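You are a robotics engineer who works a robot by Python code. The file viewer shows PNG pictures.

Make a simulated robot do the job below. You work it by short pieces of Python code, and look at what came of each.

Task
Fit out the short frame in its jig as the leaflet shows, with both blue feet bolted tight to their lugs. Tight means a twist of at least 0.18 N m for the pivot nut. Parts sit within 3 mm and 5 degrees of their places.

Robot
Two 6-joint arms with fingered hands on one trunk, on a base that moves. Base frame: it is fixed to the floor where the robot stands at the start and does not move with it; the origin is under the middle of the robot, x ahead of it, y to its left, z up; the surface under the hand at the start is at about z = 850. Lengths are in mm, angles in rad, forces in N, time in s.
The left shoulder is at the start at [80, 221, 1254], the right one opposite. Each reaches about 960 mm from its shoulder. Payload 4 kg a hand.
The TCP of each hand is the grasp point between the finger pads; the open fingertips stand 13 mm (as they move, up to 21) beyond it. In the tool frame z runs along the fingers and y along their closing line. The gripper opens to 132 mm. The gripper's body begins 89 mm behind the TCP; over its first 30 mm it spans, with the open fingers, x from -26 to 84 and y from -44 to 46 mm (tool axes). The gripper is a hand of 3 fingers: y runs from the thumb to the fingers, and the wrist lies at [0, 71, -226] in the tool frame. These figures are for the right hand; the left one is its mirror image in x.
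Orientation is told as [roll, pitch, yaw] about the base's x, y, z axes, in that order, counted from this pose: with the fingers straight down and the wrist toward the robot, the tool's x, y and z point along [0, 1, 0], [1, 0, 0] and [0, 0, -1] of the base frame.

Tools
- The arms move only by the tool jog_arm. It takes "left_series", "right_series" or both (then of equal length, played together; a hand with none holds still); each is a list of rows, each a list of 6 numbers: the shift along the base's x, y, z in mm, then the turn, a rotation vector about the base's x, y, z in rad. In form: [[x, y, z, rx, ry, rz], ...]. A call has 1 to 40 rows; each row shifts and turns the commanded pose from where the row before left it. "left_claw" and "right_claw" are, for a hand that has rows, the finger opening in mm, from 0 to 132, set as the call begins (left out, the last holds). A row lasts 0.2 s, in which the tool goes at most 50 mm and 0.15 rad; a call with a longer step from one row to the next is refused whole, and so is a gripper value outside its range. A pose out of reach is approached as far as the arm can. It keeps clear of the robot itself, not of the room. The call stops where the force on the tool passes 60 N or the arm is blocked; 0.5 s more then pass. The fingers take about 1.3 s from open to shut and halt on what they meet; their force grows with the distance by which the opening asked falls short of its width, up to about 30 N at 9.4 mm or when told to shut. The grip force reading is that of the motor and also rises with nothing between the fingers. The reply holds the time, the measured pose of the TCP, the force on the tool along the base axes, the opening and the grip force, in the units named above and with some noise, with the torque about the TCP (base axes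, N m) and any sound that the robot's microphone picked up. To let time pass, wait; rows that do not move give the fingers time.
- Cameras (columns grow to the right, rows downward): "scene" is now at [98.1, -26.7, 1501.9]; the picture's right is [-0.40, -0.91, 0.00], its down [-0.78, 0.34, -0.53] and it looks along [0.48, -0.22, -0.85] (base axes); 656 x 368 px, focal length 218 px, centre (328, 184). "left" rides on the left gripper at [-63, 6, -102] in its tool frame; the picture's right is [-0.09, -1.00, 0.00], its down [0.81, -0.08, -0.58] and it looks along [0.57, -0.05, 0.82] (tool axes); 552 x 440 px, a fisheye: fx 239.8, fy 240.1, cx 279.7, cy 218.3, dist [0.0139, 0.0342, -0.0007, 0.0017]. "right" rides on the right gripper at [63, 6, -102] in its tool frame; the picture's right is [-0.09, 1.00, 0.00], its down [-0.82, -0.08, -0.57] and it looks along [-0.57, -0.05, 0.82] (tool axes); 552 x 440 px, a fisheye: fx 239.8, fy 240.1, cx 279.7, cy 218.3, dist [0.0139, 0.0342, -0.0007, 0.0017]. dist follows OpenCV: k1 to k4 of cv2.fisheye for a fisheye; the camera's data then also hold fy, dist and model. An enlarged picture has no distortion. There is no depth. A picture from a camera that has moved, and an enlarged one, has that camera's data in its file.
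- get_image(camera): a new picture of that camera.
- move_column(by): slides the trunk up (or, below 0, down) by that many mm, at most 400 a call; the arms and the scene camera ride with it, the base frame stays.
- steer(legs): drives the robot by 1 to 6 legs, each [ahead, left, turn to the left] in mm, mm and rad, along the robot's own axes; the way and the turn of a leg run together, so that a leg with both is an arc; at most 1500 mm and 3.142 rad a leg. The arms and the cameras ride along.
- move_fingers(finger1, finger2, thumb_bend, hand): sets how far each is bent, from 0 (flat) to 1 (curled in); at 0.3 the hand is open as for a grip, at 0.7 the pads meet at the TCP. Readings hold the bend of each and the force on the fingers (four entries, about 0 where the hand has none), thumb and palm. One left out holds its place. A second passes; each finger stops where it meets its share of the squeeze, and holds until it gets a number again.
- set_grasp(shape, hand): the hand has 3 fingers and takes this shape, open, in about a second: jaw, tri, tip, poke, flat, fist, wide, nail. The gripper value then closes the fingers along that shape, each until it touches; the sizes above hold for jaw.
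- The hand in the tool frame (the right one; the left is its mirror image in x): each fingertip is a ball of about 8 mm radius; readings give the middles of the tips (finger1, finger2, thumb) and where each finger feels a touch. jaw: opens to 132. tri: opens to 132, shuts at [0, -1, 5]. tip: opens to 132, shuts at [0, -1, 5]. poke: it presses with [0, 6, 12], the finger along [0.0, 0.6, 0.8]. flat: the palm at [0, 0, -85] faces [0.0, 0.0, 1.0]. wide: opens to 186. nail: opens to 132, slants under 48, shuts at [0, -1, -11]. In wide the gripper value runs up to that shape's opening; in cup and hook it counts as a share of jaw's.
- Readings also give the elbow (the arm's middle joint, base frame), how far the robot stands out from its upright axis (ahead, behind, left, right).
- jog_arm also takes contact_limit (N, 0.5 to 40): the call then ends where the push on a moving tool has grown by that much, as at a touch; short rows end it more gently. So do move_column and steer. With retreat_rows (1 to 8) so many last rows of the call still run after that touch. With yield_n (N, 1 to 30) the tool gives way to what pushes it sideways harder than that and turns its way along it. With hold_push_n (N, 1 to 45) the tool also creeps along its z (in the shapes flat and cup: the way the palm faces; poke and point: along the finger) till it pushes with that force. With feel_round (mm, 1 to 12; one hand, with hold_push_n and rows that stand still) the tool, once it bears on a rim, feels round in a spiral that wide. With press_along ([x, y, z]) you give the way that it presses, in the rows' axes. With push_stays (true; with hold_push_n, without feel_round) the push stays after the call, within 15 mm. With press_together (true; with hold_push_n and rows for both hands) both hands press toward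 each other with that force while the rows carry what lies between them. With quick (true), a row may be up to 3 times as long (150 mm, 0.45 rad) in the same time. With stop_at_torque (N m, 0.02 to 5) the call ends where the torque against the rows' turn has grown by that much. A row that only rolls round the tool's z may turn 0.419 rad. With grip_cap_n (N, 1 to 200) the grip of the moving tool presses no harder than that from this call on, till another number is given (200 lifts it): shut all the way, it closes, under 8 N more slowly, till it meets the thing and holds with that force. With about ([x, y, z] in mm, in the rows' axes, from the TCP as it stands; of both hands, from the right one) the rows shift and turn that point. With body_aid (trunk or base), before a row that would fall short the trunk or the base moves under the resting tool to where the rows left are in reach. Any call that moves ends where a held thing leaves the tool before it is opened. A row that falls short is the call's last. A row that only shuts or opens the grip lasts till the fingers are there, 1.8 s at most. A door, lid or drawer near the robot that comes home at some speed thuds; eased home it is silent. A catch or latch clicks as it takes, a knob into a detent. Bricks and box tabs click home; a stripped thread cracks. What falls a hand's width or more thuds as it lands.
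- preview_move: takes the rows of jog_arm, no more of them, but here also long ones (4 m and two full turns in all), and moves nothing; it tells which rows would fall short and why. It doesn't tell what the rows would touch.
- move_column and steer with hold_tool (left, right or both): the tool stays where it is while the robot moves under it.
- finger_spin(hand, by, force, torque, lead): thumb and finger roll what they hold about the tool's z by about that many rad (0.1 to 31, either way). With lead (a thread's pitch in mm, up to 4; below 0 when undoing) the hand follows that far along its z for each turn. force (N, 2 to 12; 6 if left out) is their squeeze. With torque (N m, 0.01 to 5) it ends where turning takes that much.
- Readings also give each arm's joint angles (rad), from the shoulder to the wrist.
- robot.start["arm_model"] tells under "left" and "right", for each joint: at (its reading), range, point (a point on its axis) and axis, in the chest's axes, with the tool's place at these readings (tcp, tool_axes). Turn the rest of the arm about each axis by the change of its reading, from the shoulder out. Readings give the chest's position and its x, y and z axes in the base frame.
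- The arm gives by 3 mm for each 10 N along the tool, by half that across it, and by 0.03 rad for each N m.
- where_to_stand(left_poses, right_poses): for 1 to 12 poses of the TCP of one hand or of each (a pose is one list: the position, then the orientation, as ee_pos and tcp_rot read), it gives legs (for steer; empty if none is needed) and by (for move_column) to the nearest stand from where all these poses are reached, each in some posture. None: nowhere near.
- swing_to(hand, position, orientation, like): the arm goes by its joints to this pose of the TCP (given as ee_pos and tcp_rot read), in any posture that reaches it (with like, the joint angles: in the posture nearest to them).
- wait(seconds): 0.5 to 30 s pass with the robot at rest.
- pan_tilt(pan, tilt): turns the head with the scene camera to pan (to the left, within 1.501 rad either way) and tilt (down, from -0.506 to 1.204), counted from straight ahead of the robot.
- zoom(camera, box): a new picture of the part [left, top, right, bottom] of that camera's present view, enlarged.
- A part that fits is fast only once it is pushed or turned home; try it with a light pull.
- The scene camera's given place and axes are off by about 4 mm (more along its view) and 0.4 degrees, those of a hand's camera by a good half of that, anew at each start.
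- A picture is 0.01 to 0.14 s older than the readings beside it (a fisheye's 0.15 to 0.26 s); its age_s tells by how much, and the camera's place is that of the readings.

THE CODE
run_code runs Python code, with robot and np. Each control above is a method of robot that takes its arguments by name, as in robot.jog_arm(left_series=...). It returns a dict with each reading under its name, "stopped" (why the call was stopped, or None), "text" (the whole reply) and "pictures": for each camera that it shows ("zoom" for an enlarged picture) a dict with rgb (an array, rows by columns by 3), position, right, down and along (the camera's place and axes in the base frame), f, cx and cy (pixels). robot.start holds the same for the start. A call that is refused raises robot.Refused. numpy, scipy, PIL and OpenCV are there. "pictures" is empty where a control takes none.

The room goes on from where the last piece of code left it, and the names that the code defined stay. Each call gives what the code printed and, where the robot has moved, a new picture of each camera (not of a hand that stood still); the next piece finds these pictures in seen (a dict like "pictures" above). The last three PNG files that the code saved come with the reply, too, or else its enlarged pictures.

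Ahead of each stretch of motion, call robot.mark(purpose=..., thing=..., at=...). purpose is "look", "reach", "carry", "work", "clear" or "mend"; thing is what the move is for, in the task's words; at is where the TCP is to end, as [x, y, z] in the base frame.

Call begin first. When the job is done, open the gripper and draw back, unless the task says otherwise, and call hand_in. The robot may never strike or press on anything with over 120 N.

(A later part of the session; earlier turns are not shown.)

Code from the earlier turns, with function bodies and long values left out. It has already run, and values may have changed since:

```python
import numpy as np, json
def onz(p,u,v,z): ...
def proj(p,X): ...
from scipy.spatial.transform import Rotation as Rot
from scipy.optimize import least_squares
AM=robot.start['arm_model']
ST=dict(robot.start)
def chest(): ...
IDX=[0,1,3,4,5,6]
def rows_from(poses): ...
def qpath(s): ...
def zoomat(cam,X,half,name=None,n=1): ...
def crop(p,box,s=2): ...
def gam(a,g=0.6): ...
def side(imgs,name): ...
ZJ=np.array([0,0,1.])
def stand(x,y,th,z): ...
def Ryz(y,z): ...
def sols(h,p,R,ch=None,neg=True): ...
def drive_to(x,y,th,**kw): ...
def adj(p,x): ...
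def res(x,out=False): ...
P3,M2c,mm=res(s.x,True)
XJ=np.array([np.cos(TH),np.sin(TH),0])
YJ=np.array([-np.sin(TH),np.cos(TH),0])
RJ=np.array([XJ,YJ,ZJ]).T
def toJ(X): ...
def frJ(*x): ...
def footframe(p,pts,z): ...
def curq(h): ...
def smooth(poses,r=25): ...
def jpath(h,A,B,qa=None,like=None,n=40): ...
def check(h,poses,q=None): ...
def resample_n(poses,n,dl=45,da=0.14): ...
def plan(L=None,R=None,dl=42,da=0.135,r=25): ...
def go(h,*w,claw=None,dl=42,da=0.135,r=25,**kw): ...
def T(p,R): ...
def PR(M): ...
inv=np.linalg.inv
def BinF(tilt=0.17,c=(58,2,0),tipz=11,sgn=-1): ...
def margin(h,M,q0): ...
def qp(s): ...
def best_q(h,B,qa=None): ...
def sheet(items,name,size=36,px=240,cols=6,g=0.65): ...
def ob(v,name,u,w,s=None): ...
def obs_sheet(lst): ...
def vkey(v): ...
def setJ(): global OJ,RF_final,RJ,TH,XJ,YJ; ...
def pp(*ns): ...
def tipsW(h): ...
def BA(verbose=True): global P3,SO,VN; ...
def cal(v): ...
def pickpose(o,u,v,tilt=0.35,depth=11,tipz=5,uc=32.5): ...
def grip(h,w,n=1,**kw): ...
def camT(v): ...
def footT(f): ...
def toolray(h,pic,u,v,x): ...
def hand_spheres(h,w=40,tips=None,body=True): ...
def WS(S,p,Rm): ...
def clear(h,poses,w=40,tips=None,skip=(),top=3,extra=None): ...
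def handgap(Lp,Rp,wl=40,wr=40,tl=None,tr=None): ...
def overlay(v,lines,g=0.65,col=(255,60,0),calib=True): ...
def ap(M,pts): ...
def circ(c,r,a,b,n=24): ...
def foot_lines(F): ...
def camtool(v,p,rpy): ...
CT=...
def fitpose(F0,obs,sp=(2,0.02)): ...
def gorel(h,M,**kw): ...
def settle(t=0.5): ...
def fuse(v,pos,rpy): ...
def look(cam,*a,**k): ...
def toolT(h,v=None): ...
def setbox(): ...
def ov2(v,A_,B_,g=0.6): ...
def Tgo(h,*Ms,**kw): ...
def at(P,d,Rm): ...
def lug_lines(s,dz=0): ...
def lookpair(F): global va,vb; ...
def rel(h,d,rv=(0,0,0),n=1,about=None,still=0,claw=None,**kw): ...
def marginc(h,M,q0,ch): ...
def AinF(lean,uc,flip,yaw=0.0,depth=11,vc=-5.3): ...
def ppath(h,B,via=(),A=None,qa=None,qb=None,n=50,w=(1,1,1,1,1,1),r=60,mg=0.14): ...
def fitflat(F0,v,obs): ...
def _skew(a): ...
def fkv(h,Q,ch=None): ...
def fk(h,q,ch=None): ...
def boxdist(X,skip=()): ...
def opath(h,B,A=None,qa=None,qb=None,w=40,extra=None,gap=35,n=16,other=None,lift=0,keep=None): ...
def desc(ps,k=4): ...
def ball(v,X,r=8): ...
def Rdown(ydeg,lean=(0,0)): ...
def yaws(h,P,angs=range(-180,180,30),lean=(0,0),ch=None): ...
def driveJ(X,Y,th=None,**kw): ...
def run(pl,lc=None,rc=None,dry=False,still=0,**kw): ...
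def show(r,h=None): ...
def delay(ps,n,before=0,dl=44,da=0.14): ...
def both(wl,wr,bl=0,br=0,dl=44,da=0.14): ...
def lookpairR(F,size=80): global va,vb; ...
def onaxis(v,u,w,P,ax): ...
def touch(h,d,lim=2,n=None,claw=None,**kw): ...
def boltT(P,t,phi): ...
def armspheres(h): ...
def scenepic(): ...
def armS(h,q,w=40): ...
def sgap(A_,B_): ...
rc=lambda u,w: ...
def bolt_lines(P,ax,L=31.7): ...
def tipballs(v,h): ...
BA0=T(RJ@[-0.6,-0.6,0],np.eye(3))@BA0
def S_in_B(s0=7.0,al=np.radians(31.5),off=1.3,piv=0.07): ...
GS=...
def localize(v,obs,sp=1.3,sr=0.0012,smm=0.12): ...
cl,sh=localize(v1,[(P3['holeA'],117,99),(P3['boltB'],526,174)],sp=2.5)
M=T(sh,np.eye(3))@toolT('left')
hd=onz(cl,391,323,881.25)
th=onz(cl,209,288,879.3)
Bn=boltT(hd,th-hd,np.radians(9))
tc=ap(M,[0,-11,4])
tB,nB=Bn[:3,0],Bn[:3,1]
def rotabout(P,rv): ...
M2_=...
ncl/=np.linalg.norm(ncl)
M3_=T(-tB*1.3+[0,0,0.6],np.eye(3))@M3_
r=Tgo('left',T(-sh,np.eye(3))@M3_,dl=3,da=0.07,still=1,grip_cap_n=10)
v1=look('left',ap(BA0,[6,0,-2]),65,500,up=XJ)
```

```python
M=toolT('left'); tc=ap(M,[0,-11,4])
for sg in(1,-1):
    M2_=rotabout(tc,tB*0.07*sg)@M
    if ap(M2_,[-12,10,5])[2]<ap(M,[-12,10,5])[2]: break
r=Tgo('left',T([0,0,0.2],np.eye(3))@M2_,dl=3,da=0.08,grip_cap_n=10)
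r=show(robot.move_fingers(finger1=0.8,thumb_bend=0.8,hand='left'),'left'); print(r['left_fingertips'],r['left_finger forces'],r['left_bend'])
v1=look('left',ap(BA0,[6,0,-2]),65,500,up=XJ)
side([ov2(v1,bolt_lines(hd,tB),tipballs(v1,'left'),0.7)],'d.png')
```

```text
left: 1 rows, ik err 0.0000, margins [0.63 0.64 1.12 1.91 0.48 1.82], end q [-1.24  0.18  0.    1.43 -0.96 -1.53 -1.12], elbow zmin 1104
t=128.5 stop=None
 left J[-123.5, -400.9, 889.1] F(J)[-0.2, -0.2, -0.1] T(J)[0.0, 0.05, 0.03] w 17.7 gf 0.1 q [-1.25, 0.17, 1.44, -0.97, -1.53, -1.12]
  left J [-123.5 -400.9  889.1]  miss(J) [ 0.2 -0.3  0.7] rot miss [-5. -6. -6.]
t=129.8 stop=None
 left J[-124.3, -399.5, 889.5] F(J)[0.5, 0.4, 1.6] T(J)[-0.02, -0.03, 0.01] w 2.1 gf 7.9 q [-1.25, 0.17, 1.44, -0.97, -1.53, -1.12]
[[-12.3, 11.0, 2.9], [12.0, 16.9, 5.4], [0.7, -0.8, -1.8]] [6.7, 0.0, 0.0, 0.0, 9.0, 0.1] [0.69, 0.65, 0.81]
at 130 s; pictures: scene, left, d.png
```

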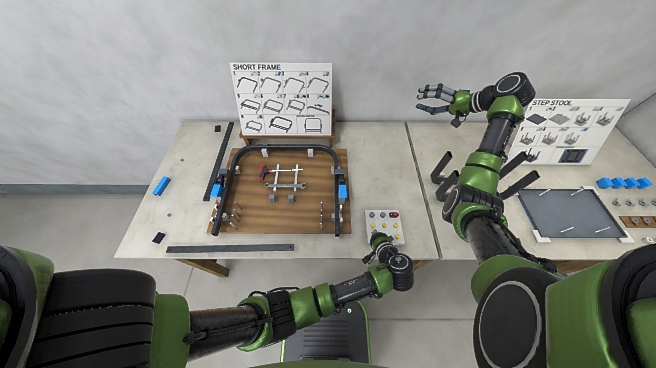

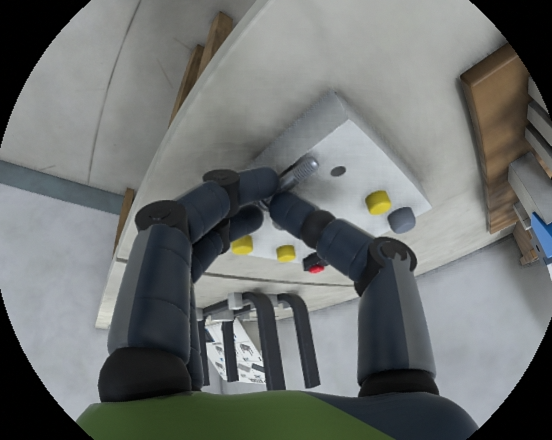

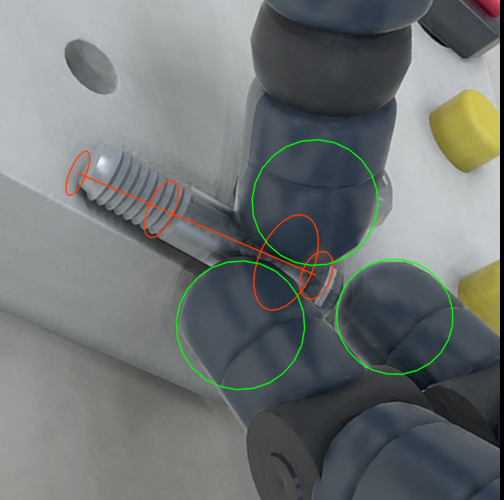

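```python
r=show(robot.move_fingers(finger1=0.67,thumb_bend=0.65,hand='left'),'left'); print(r['left_fingertips'],r['left_finger forces'],r['left_bend'])
v1=look('left',ap(BA0,[6,0,-2]),65,650,up=XJ)
side([ov2(v1,bolt_lines(hd,tB),tipballs(v1,'left'),0.7)],'d.png')
```

```text
t=131.2 stop=None
 left J[-124.8, -400.8, 889.8] F(J)[-0.3, 0.1, 0.1] T(J)[0.02, 0.01, -0.02] w 17.9 gf 0.2 q [-1.25, 0.17, 1.44, -0.97, -1.53, -1.12]
[[-11.8, 13.4, 5.1], [12.0, 16.9, 5.4], [0.5, -17.8, 4.2]] [0.1, 0.0, 0.0, 0.1, 0.0, 0.0] [0.67, 0.65, 0.64]
at 131 s; pictures: scene, left, d.png
```

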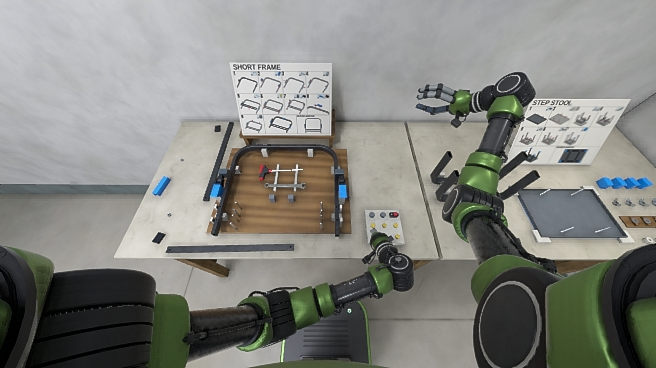

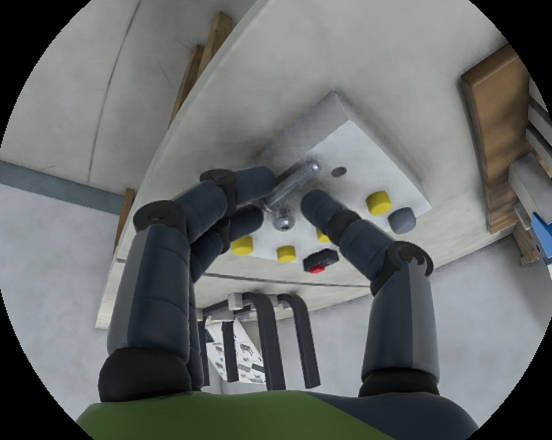

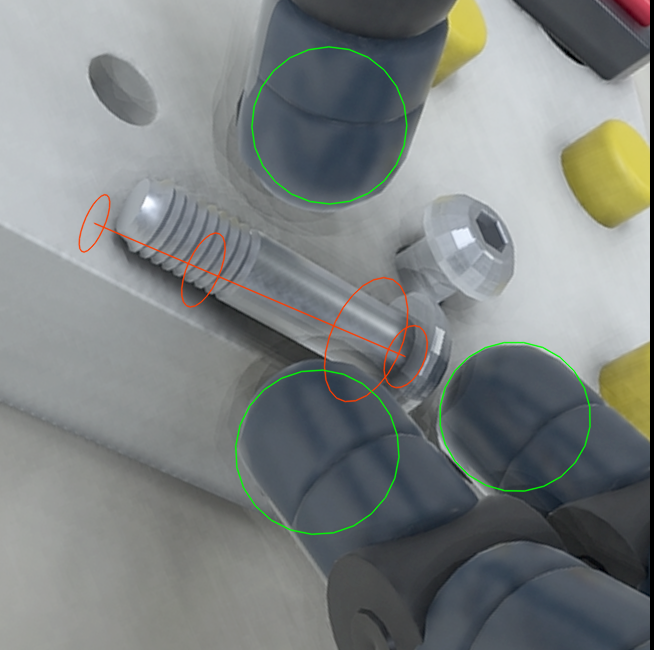

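```python
cl,sh=localize(v1,[(P3['holeA'],123,90),(P3['boltB'],490,232)],sp=2.0)
M=T(sh,np.eye(3))@toolT('left')
hd=onz(cl,397,349,881.25); th=onz(cl,238,262,879.3); tp=onz(cl,140,208,878.2); print(toJ(hd),toJ(th),toJ(tp),'edge',toJ(onz(cl,0,223,874.4)),toJ(onz(cl,230,335,874.4)))
B0=boltT(hd,tp-hd,0); tB=B0[:3,0]
print('tips',np.array([toJ(x) for x in ap(M,ST['left_fingertips'])]).round(1).tolist())
print('now',ap(inv(B0)@M,ST['left_fingertips']),'\nshut',ap(inv(B0)@M,[[-12,10,5],[0,-11,4]]))
```

```text
camera shift(J) [-0.98  1.2   0.39] res [-0.09  0.17  0.08 -0.18]
[-124.98 -408.03  881.25] [-123.56 -387.28  879.3 ] [-122.71 -375.94  878.2 ] edge [-129.42 -364.19  874.4 ] [-128.31 -390.6   874.4 ]
tips [[-140.0, -399.4, 878.0], [-131.1, -419.9, 886.9], [-109.9, -390.2, 889.5]]
now [[  7.8  -15.59   2.55]
 [-12.74  -5.24  -4.5 ]
 [ 18.01  13.78 -10.04]] 
shut [[ 10.1  -13.22   1.7 ]
 [ 14.16   8.4   -8.4 ]]
at 131 s; pictures: none, as the robot has not moved
```

```python
Bn=boltT(hd,tp-hd,np.radians(12.4)); GS=Bn@S_in_B(s0=8,al=np.radians(29),off=1.9,piv=0.14)
print('shut',np.array([toJ(x) for x in ap(GS,[[-12,10.35,5],[0,-11.35,4]])]).round(1).tolist(),'open',np.array([toJ(x) for x in ap(GS,ST['left_fingertips'])]).round(1).tolist())
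print(ap(inv(B0)@GS,ST['left_fingertips']))
r=Tgo('left',T(-sh+RJ@[-0.5,0,0.8],np.eye(3))@GS,dl=2,da=0.05,still=2,contact_limit=3); print(r['left_finger forces'])
v1=look('left',ap(B0,[8,0,-2]),65,650,up=XJ)
side([ov2(v1,bolt_lines(hd,tB),tipballs(v1,'left'),0.7)],'d.png')
```

```text
shut [[-136.4, -399.2, 879.3], [-112.4, -400.1, 885.5]] open [[-139.0, -400.7, 879.0], [-132.9, -423.0, 885.7], [-106.3, -397.9, 886.0]]
[[  6.51 -14.52   1.65]
 [-15.83  -6.85  -2.95]
 [ 10.96  17.9   -5.76]]
 left: 5 rows, ik err 0.0000, margins [0.62 0.63 1.08 1.9  0.48 1.59], end q [-1.16  0.18  0.    1.48 -0.79 -1.42 -1.41], elbow zmin 1103
t=132.8 stop=None
 left J[-124.8, -404.3, 888.9] F(J)[-0.5, 0.5, 1.1] T(J)[0.02, -0.03, 0.0] w 17.2 gf 0.0 q [-1.17, 0.18, 1.49, -0.8, -1.43, -1.41]
  left J [-124.8 -404.3  888.9]  miss(J) [-1.8  1.1 -0.3] rot miss [-2. -3. -2.]
[0.0, 0.1, 0.0, 0.0, 1.1, 0.0]
at 133 s; pictures: scene, left, d.png
```

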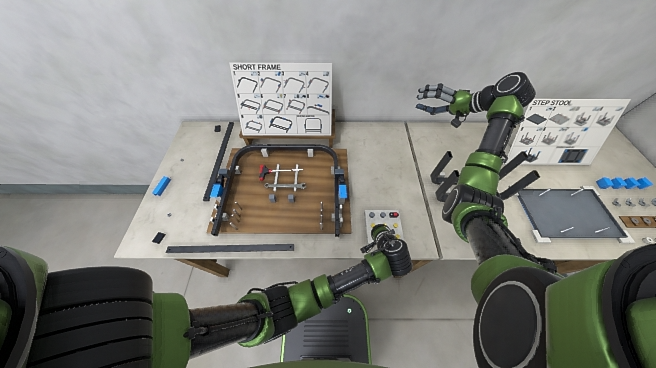

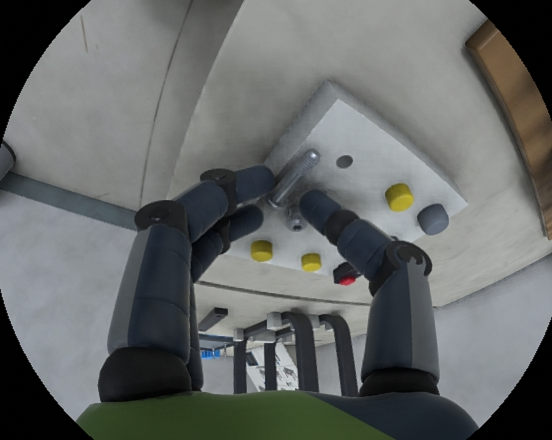

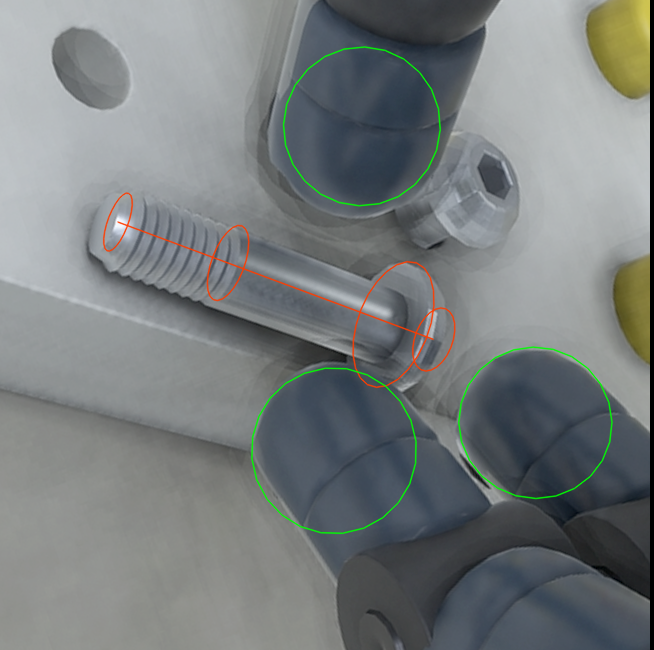

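```python
r=show(robot.move_fingers(finger1=0.715,thumb_bend=0.71,hand='left'),'left'); print(r['left_fingertips'],r['left_finger forces'],r['left_bend'])
t_=np.array(r['left_fingertips']); print('centres apart',np.linalg.norm(t_[0]-t_[2]))
v1=look('left',ap(B0,[8,0,-2]),65,650,up=XJ)
side([ov2(v1,bolt_lines(hd,tB),tipballs(v1,'left'),0.7)],'d.png')
```

```text
t=134.0 stop=None
 left J[-124.8, -405.8, 889.6] F(J)[-2.8, 1.2, 5.3] T(J)[0.05, -0.07, 0.05] w 9.7 gf 4.2 q [-1.17, 0.18, 1.49, -0.8, -1.43, -1.41]
[[-12.3, 7.8, 5.4], [12.0, 16.9, 5.4], [-0.5, -13.9, 5.1]] [3.8, 0.0, 0.0, 0.0, 5.7, 0.0] [0.7, 0.65, 0.68]
centres apart 24.70263143877591
at 134 s; pictures: scene, left, d.png
```

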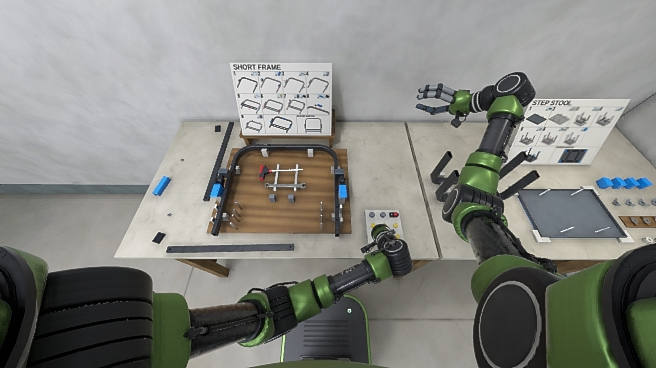

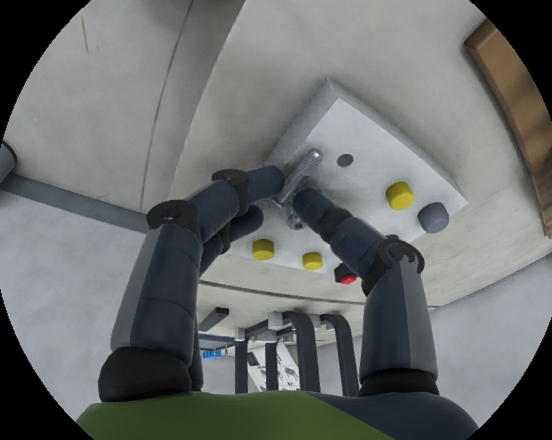

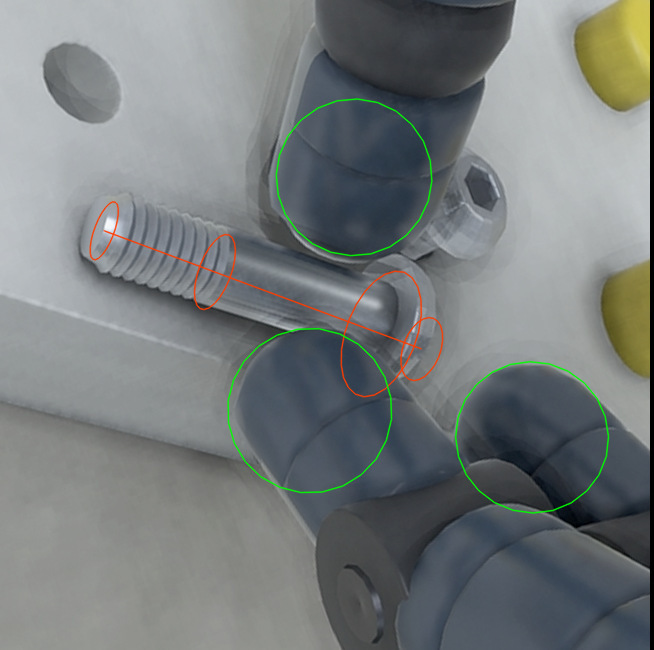

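```python
r=rel('left',[-1.5,0,0.9],n=2,still=2); print(r['left_fingertips'],r['left_finger forces'],r['left_bend'])
t_=np.array(r['left_fingertips']); print('centres apart',np.linalg.norm(t_[0]-t_[2]))
v1=look('left',ap(B0,[8,0,-2]),65,500,up=XJ)
side([gam(v1['rgb'],0.7)],'d.png')
```

```text
t=134.9 stop=None
 left J[-125.0, -405.9, 889.7] F(J)[-1.3, -0.7, 1.5] T(J)[0.01, -0.02, -0.01] w 9.3 gf 3.0 q [-1.18, 0.18, 1.49, -0.8, -1.43, -1.41]
  J [-125.  -405.9  889.7] F(J) [-1.3 -0.7  1.5]
[[-12.3, 7.8, 5.4], [12.0, 16.9, 5.4], [-0.5, -13.9, 5.1]] [2.4, 0.0, 0.0, 0.0, 2.9, 0.1] [0.7, 0.65, 0.68]
centres apart 24.70263143877591
at 135 s; pictures: scene, d.png
```

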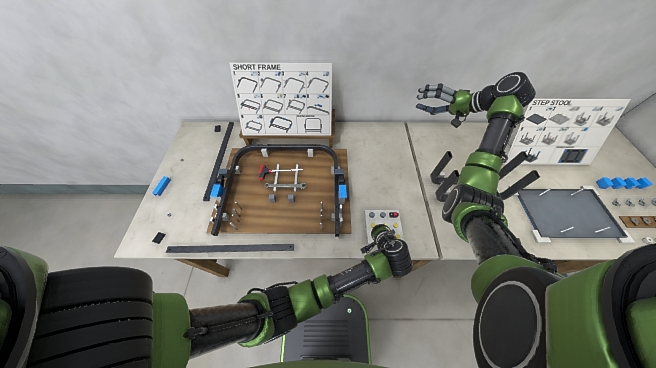

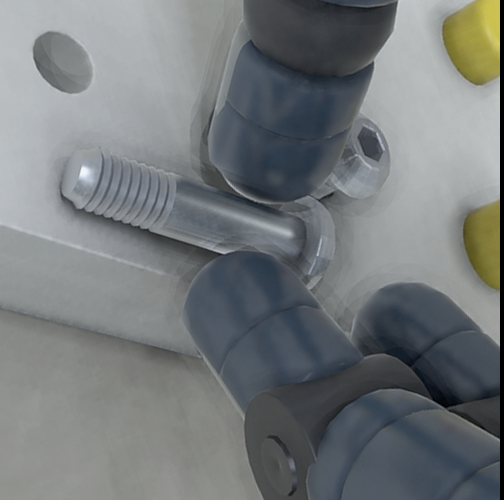

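```python
r=rel('left',[-1.0,0,0.5],n=1,still=2); print(r['left_finger forces'])
r=show(robot.move_fingers(finger1=0.725,thumb_bend=0.72,hand='left'),'left'); print(r['left_fingertips'],r['left_finger forces'],r['left_bend'])
t_=np.array(r['left_fingertips']); print('centres apart',np.linalg.norm(t_[0]-t_[2]))
v1=look('left',ap(B0,[8,0,-2]),65,500,up=XJ)
side([gam(v1['rgb'],0.7)],'d.png')
```

```text
t=136.1 stop=stopped in row 3 (left hand): the held thing left the tool; the commanded pose is now the measured one
 left J[-126.0, -404.4, 890.6] F(J)[0.8, -0.3, 1.0] T(J)[0.01, 0.02, 0.0] w 7.5 gf 0.1 q [-1.18, 0.18, 1.5, -0.8, -1.44, -1.41]
  >> stopped in row 3 (left hand): the held thing left the tool; the commanded pose is now the measured one
  J [-126.  -404.4  890.6] F(J) [ 0.8 -0.3  1. ]
[0.1, 0.0, 0.1, 0.0, 0.5, 0.0]
t=137.1 stop=None
 left J[-125.5, -406.1, 892.2] F(J)[-1.2, -0.9, 3.5] T(J)[-0.01, -0.0, 0.01] w 0.0 gf 5.6 q [-1.18, 0.18, 1.5, -0.8, -1.44, -1.41]
[[-12.4, 5.9, 4.3], [12.0, 16.9, 5.4], [-0.2, -4.1, 1.5]] [4.6, 0.0, 0.0, 0.0, 5.8, 0.1] [0.71, 0.65, 0.72]
centres apart 16.021235907382426
at 137 s; pictures: scene, left, d.png
```

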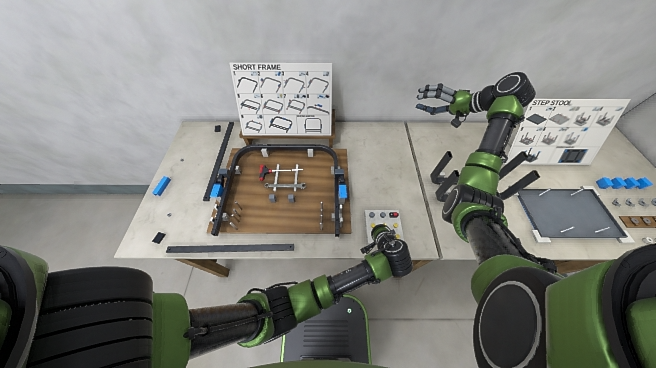

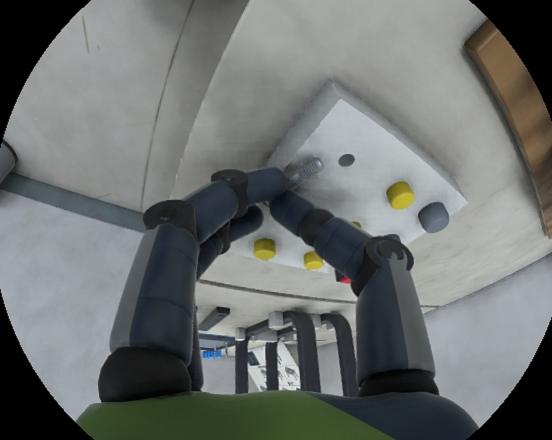

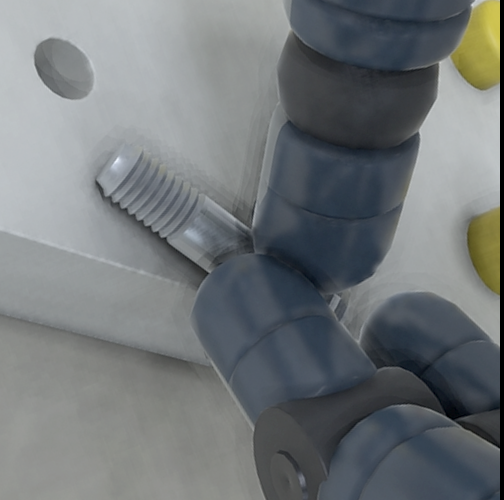

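```python
r=rel('left',[0,0,3],n=2,still=1); print(r['left_finger forces'])
v1=look('left',ap(B0,[4,0,-2]),70,500,up=XJ)
r=rel('left',[0,0,30],n=4,still=1); print(r['left_finger forces'])
v2=look('left',ap(B0,[4,0,-2]),80,650,up=XJ)
side([gam(v1['rgb'],0.7),gam(v2['rgb'],0.7)],'d.png')
```

```text
t=137.8 stop=None
 left J[-125.5, -404.8, 892.3] F(J)[-0.3, -0.3, 0.8] T(J)[0.0, -0.02, -0.01] w 0.9 gf 4.0 q [-1.18, 0.18, 1.5, -0.8, -1.44, -1.41]
  J [-125.5 -404.8  892.3] F(J) [-0.3 -0.3  0.8]
[3.6, 0.0, 0.1, 0.1, 3.7, 0.1]
t=138.8 stop=stopped in row 3 (left hand): the held thing left the tool; the commanded pose is now the measured one
 left J[-124.4, -405.0, 901.8] F(J)[-0.1, 0.7, -0.3] T(J)[0.03, 0.01, 0.01] w 0.6 gf 0.0 q [-1.18, 0.18, 1.53, -0.8, -1.46, -1.43]
  >> stopped in row 3 (left hand): the held thing left the tool; the commanded pose is now the measured one
  J [-124.4 -405.   901.8] F(J) [-0.1  0.7 -0.3]
[0.0, 0.0, 0.1, 0.1, 0.0, 0.0]
at 139 s; pictures: scene, left, d.png
```

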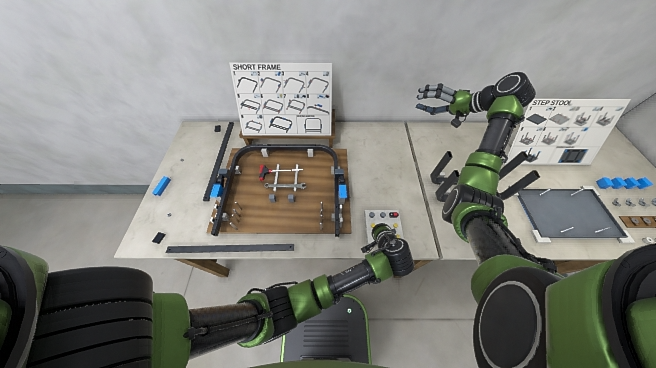

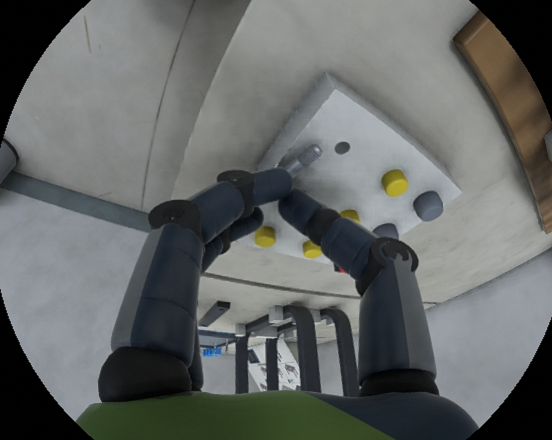

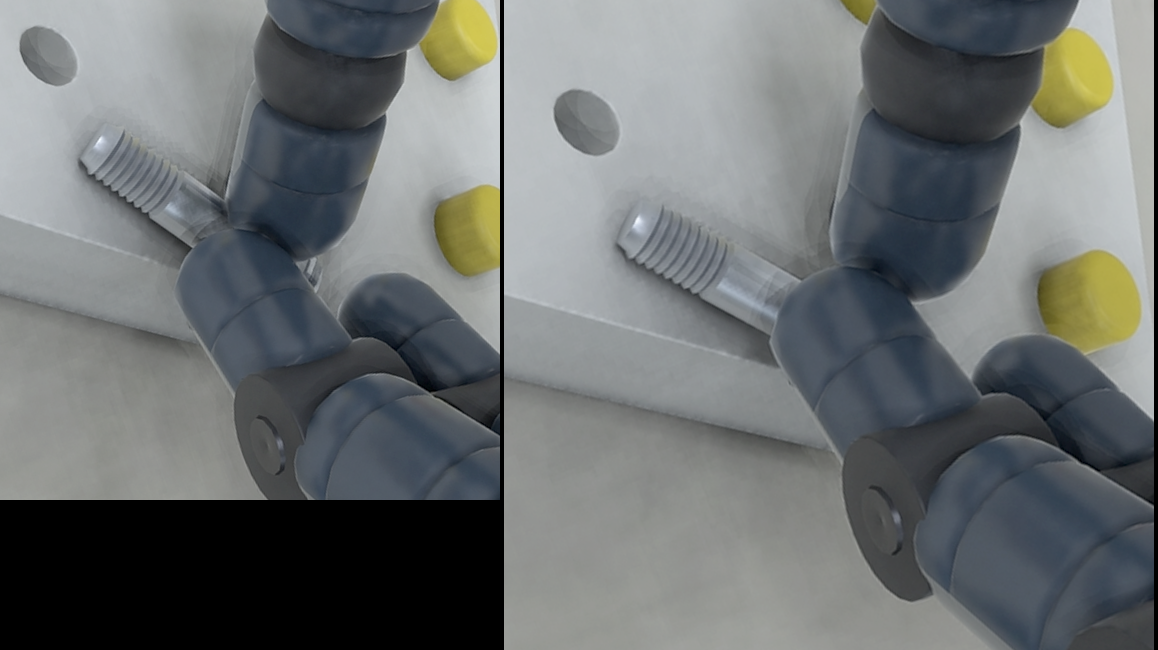

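```python
r=rel('left',[0,0,24],n=2)
r=show(robot.set_grasp(shape='nail',hand='left'),'left')
r=grip('left',20); settle(); print(ST['left_fingertips'])
v1=look('left',ap(B0,[4,0,-2]),90,650,up=XJ); M=toolT('left')
v2=look('left',ap(M,[0,0,-8]),75,800,up=-M[:3,0],n=4)
side([gam(v1['rgb'],0.7),overlay(v2,tipballs(v2,'left'),0.5,(0,255,0))],'d.png')
```

```text
t=139.6 stop=None
 left J[-125.9, -405.0, 923.1] F(J)[0.2, 0.6, 0.0] T(J)[-0.02, -0.03, -0.01] w 0.7 gf 0.0 q [-1.18, 0.18, 1.59, -0.79, -1.5, -1.48]
  J [-125.9 -405.   923.1] F(J) [0.2 0.6 0. ]
t=140.5 stop=None
 left J[-126.0, -405.0, 923.4] F(J)[0.2, 0.5, 0.0] T(J)[0.03, 0.02, 0.0] w 129.6 gf 0.1 q [-1.18, 0.18, 1.59, -0.79, -1.5, -1.48]
t=143.0 stop=None
 left J[-126.0, -405.0, 923.4] F(J)[-0.7, -0.1, 0.6] T(J)[0.05, -0.01, 0.01] w 20.1 gf 0.0 q [-1.18, 0.18, 1.59, -0.79, -1.5, -1.48]
  tips [[-12.5, 17.3, -10.6], [12.2, 17.3, -11.5], [-0.3, -17.5, -12.7]] forces [0.0, 0.0, 0.0, 0.0, 0.1, 0.1]
[[-12.3, 18.5, -11.1], [12.2, 17.7, -10.1], [-0.2, -18.7, -11.9]]
at 144 s; pictures: scene, left, d.png
```

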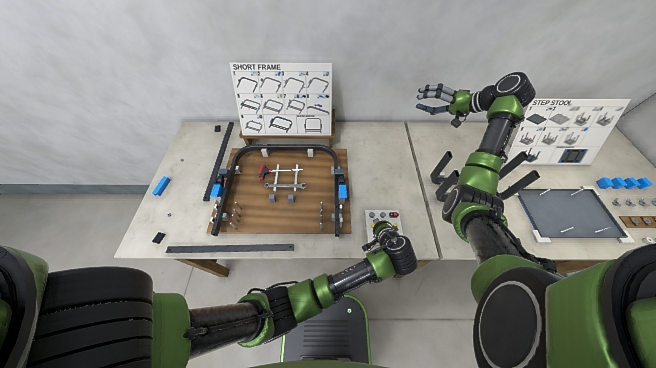

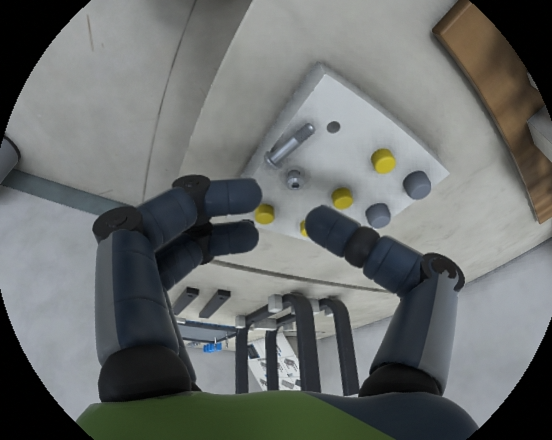

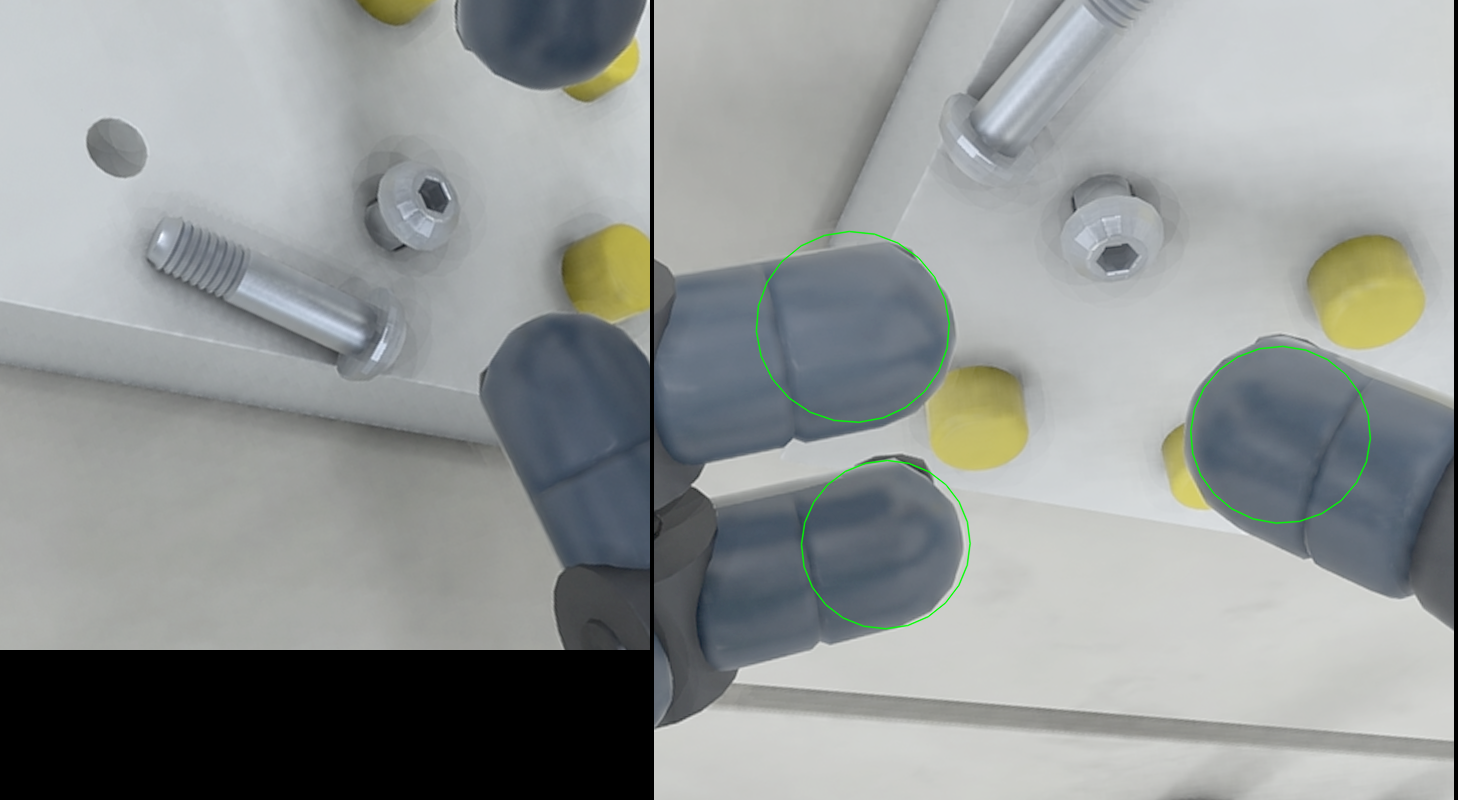

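```python
RbB=Rdown(58); pbB=np.r_[P3['boltB'][:2],873.5]-RbB[:,0]*6
qbB=best_q('right',(pbB,RbB)); print(qbB)
obsL=(frJ(95,-300,1075),Rdown(-165,(0.12,0.0))); qoL=best_q('left',obsL); print(qoL)
INS_R=T(frJ(112.3,-267.3,937.1),Ryz(ZJ,YJ))@T([-6,0,-12],np.eye(3)); qins=best_q('right',PR(INS_R)); print(qins,sgap(armS('left',qoL,20),armS('right',qins,10)),sgap(armS('left',qoL,20),armS('right',qbB,20)))
for P in[(95,-300,1075),(95,-250,1060),(100,-220,1040)]:
  for yw in(-165,150,100):
    try: q=best_q('left',(frJ(*P),Rdown(yw,(0.12,0))))
    except AssertionError: continue
    p,Rm,_=fk('left',q); print(P,yw,q[IDX].round(2),round(sgap(armS('left',q,20),armS('right',qins,10))),round(sgap(armS('left',q,20),armS('right',qbB,20))),toJ(ap(T(p,Rm),CT['left'][:3,3])).round())
```

```text
Traceback (most recent call last):
  File "code107", line 3, in <module>
    qbB=best_q('right',(pbB,RbB)); print(qbB)
  File "code25", line 5, in best_q
    assert c,'no posture for the goal'
           ^
AssertionError: no posture for the goal
at 144 s; pictures: none, as the robot has not moved
```

```python
yaws('right',np.r_[P3['boltB'][:2],873.5],angs=[45,58,70,80,100,130,160,-170,-140,-122])
print(marginc('right',T(pbB,RbB),[0.1,0,0,1.6,-0.7,-1.9,-1.3],chest()),toJ(chest()[0]))
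for dz in(40,80): print(dz,marginc('right',T(pbB,RbB),[0.1,0,0,1.6,-0.7,-1.9,-1.3],(chest()[0]+ZJ*dz,chest()[1])),marginc('right',T(pbB+[0,0,30],RbB),[0.1,0,0,1.6,-0.7,-1.9,-1.3],(chest()[0]+ZJ*dz,chest()[1])),marginc('right',T(frJ(112.3,-267.3,937.1),Ryz(ZJ,YJ)),[0.3,0.5,0,1,0.7,-1.6,-1.8],(chest()[0]+ZJ*dz,chest()[1])))
```

```text
45 []; 58 []; 70 []; 80 [[-0.19, -0.16, 1.87, -0.69, -1.91, -1.37]]; 100 [[-0.21, -0.22, 1.93, -0.71, -1.7, -1.63]]; 130 [[-0.18, -0.32, 2.01, -0.61, -1.34, -2.05]]; 160 [[-0.07, -0.39, 2.05, -0.31, -1.03, -2.65]]; -170 [[0.08, -0.4, 2.06, 0.19, -0.99, 2.83]]; -140 [[0.21, -0.34, 2.02, 0.56, -1.26, 2.17]]; -122 [[0.25, -0.29, 1.98, 0.66, -1.47, 1.89]]; 
(-1.0, [-0.12, -0.14, 0.0, 1.83, -0.59, -2.01, -1.09]) [-484.84 -190.98 1466.1 ]
40 (-0.11, [-0.14, -0.09, 0.0, 1.68, -0.58, -2.01, -1.01]) (-0.78, [-0.12, -0.13, 0.0, 1.8, -0.59, -2.01, -1.07]) (-0.12, [0.16, 0.71, 0.0, 0.21, 0.91, -1.26, -2.17])
80 (0.09, [-0.14, -0.07, 0.0, 1.54, -0.55, -1.92, -0.94]) (0.01, [-0.14, -0.08, 0.0, 1.65, -0.57, -1.99, -0.99]) (-1.03, [0.15, 0.67, 0.0, 0.21, 0.91, -1.17, -2.17])
at 144 s; pictures: none, as the robot has not moved
```

```python
cl,sh=localize(v1,[(P3['holeA'],117,147),(P3['boltB'],433,196)],sp=1.0)
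hd=onz(cl,364,342,881.25); th=onz(cl,238,276,879.3); tp=onz(cl,160,240,878.2); print(toJ(hd),toJ(th),toJ(tp),np.linalg.norm(tp-hd))
tA=tp-hd; tA/=np.linalg.norm(tA); tAh=np.r_[tA[:2],0]/np.linalg.norm(tA[:2])
RA3=Ryz(np.cross(-ZJ,-tAh),-ZJ); print(RJ.T@RA3)
pA3=np.r_[(hd+tA*18.5)[:2],873.5]; qA3=best_q('right',(pA3,RA3)); print(qA3)
# bolt frame in the right tool: origin under the head, z toward the tip
Bolt_in_R=T([18.5,0,-6],np.array([[0,0,1.],[0,1,0],[-1,0,0]]).T)
def H_in_Bolt(ang,sx,s=-1.35,tipz=4.5):
    """left tool in the bolt frame; y of the tool at angle ang from the bolt frame's -x (=up) toward -y (thumb side)"""
    Rm=Ryz([-np.cos(ang),-np.sin(ang),0],[0,0,1]); return T(np.array([0,0,s])-Rm@[6*sx,0,tipz],Rm)
def nail_spheres(h,w):
    a=w/2+8; S=[]
    for k,(x,sg) in enumerate(((12,1),(-12,1),(0,-1))):
        P=[np.array([x,sg*a,-11.]),np.array([x,sg*(a+23),-21.]),np.array([x,sg*(a+39),-47.]),np.array([x,sg*32,-88.])]
        for (A_,B_,r0,r1,n) in((P[0],P[1],8.5,9.5,5),(P[1],P[2],9.5,12,5),(P[2],P[3],12,13,4)):
            for s in np.linspace(0,1,n,endpoint=False): S.append(np.r_[A_+(B_-A_)*s,r0+(r1-r0)*s])
    return np.vstack([S,hand_spheres(h,w)[42:]])
for sx in(1,-1):
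    for ang in(0.4,0.7,0.95,1.2):
        Hh=Bolt_in_R@H_in_Bolt(ang,sx)
        print(sx,ang,[round(sgap(WS(hand_spheres('left',tips=tt),*PR(Hh)),nail_spheres('right',4)),1) for tt in([[-12,18,5],[12,18,5],[0,-19,4]],[[-12,12 if sx<0 else 4,5],[12,12 if sx>0 else 4,5],[0,-13,4]])],end='; ')
```

```text
camera shift(J) [-0.72  0.82  1.23] res [-0.1  0.1  0.1 -0.1]
[-127.82 -410.35  881.25] [-121.37 -391.01  879.3 ] [-118.34 -379.81  878.2 ] 32.12278349595298
[[-0.3  -0.96  0.  ]
 [-0.96  0.3   0.  ]
 [ 0.    0.   -1.  ]]
[-0.18 -0.43  0.    2.08 -0.36 -1.04 -2.58]
1 0.4 [np.float64(2.3), np.float64(-2.1)]; 1 0.7 [np.float64(4.2), np.float64(0.6)]; 1 0.95 [np.float64(4.7), np.float64(2.6)]; 1 1.2 [np.float64(3.2), np.float64(0.9)]; -1 0.4 [np.float64(2.1), np.float64(-8.5)]; -1 0.7 [np.float64(2.5), np.float64(-5.6)]; -1 0.95 [np.float64(-0.5), np.float64(-4.4)]; -1 1.2 [np.float64(-3.8), np.float64(-6.3)];
at 144 s; pictures: none, as the robot has not moved
```

```python
import inspect
a=robot.get_image(camera='scene'); b=robot.get_image(camera='left'); c=robot.get_image(camera='right')
from PIL import Image
Image.fromarray(a['pictures']['scene']['rgb']).resize((1312,736),Image.LANCZOS).save('s.png')
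Image.fromarray(np.hstack([b['pictures']['left']['rgb'],c['pictures']['right']['rgb']])).save('h.png')
print(a['text'][:3000])
```

```text
taken
at 144 s; pictures: s.png, h.png
```

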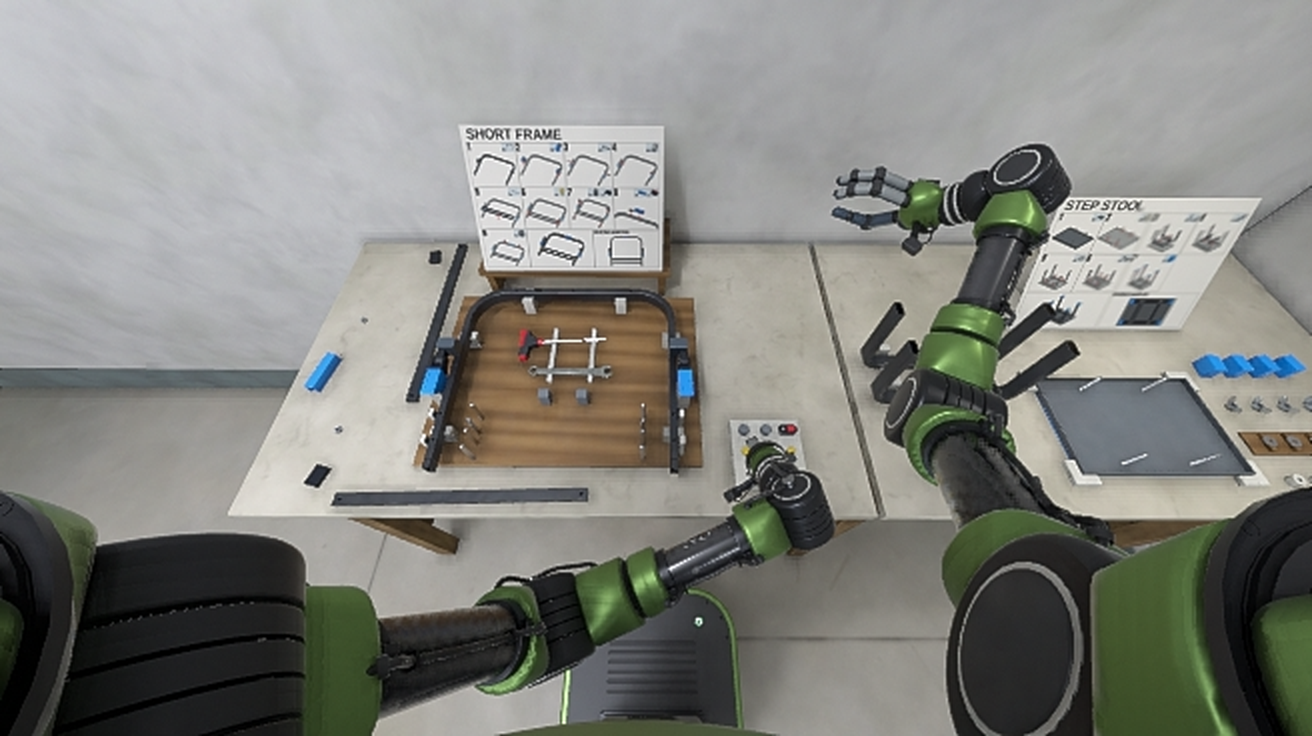

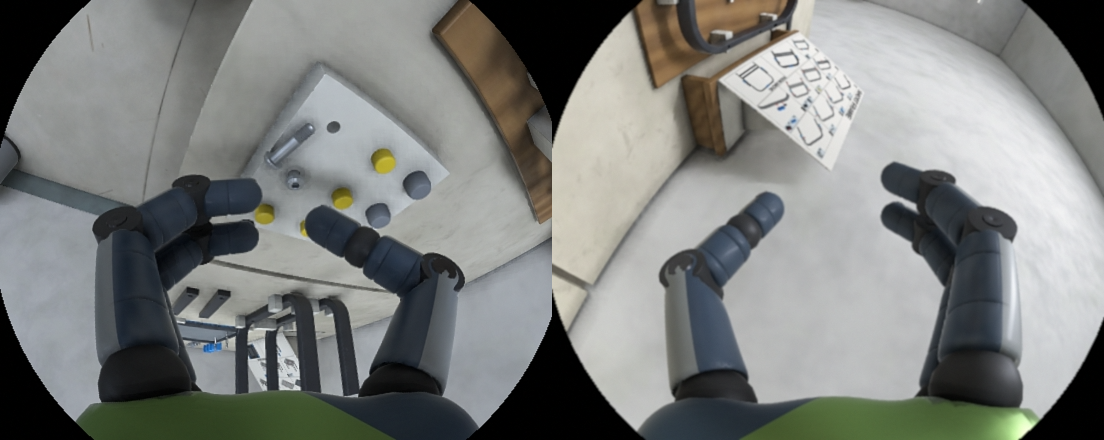

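```python
print({k:ST[k] for k in ST if 'finger' in k or 'opening' in k})
print(np.array(AM['left']['range'])[IDX]); print(np.array(AM['right']['range'])[IDX])
z=robot.zoom(camera='left',box=[190,100,390,260])['pictures']['zoom']['rgb']
z2=robot.zoom(camera='right',box=[170,130,410,260])['pictures']['zoom']['rgb']
Image.fromarray(gam(z,0.7)).save('a.png'); Image.fromarray(gam(z2,0.7)).save('b.png')
```

```text
{'left_finger_force': 0.0, 'left_finger forces': [0.0, 0.0, 0.1, 0.1, 0.0, 0.0], 'left_fingertips': [[-12.3, 18.5, -11.1], [12.2, 17.7, -10.1], [-0.2, -18.7, -11.9]], 'right_finger_force': 0.1, 'right_finger forces': [0.0, 0.1, 0.0, 0.0, 0.1, 0.0], 'right_fingertips': [[11.9, 31.7, 5.4], [-12.2, 32.9, 5.6], [0.1, -33.8, 4.2]]}
[[-1.87  1.87]
 [-0.46  2.16]
 [ 0.03  2.57]
 [-2.86  2.86]
 [-2.01  2.01]
 [-3.    3.  ]]
[[-1.87  1.87]
 [-0.46  2.16]
 [ 0.03  2.57]
 [-2.86  2.86]
 [-2.01  2.01]
 [-3.    3.  ]]
at 144 s; pictures: a.png, b.png
```

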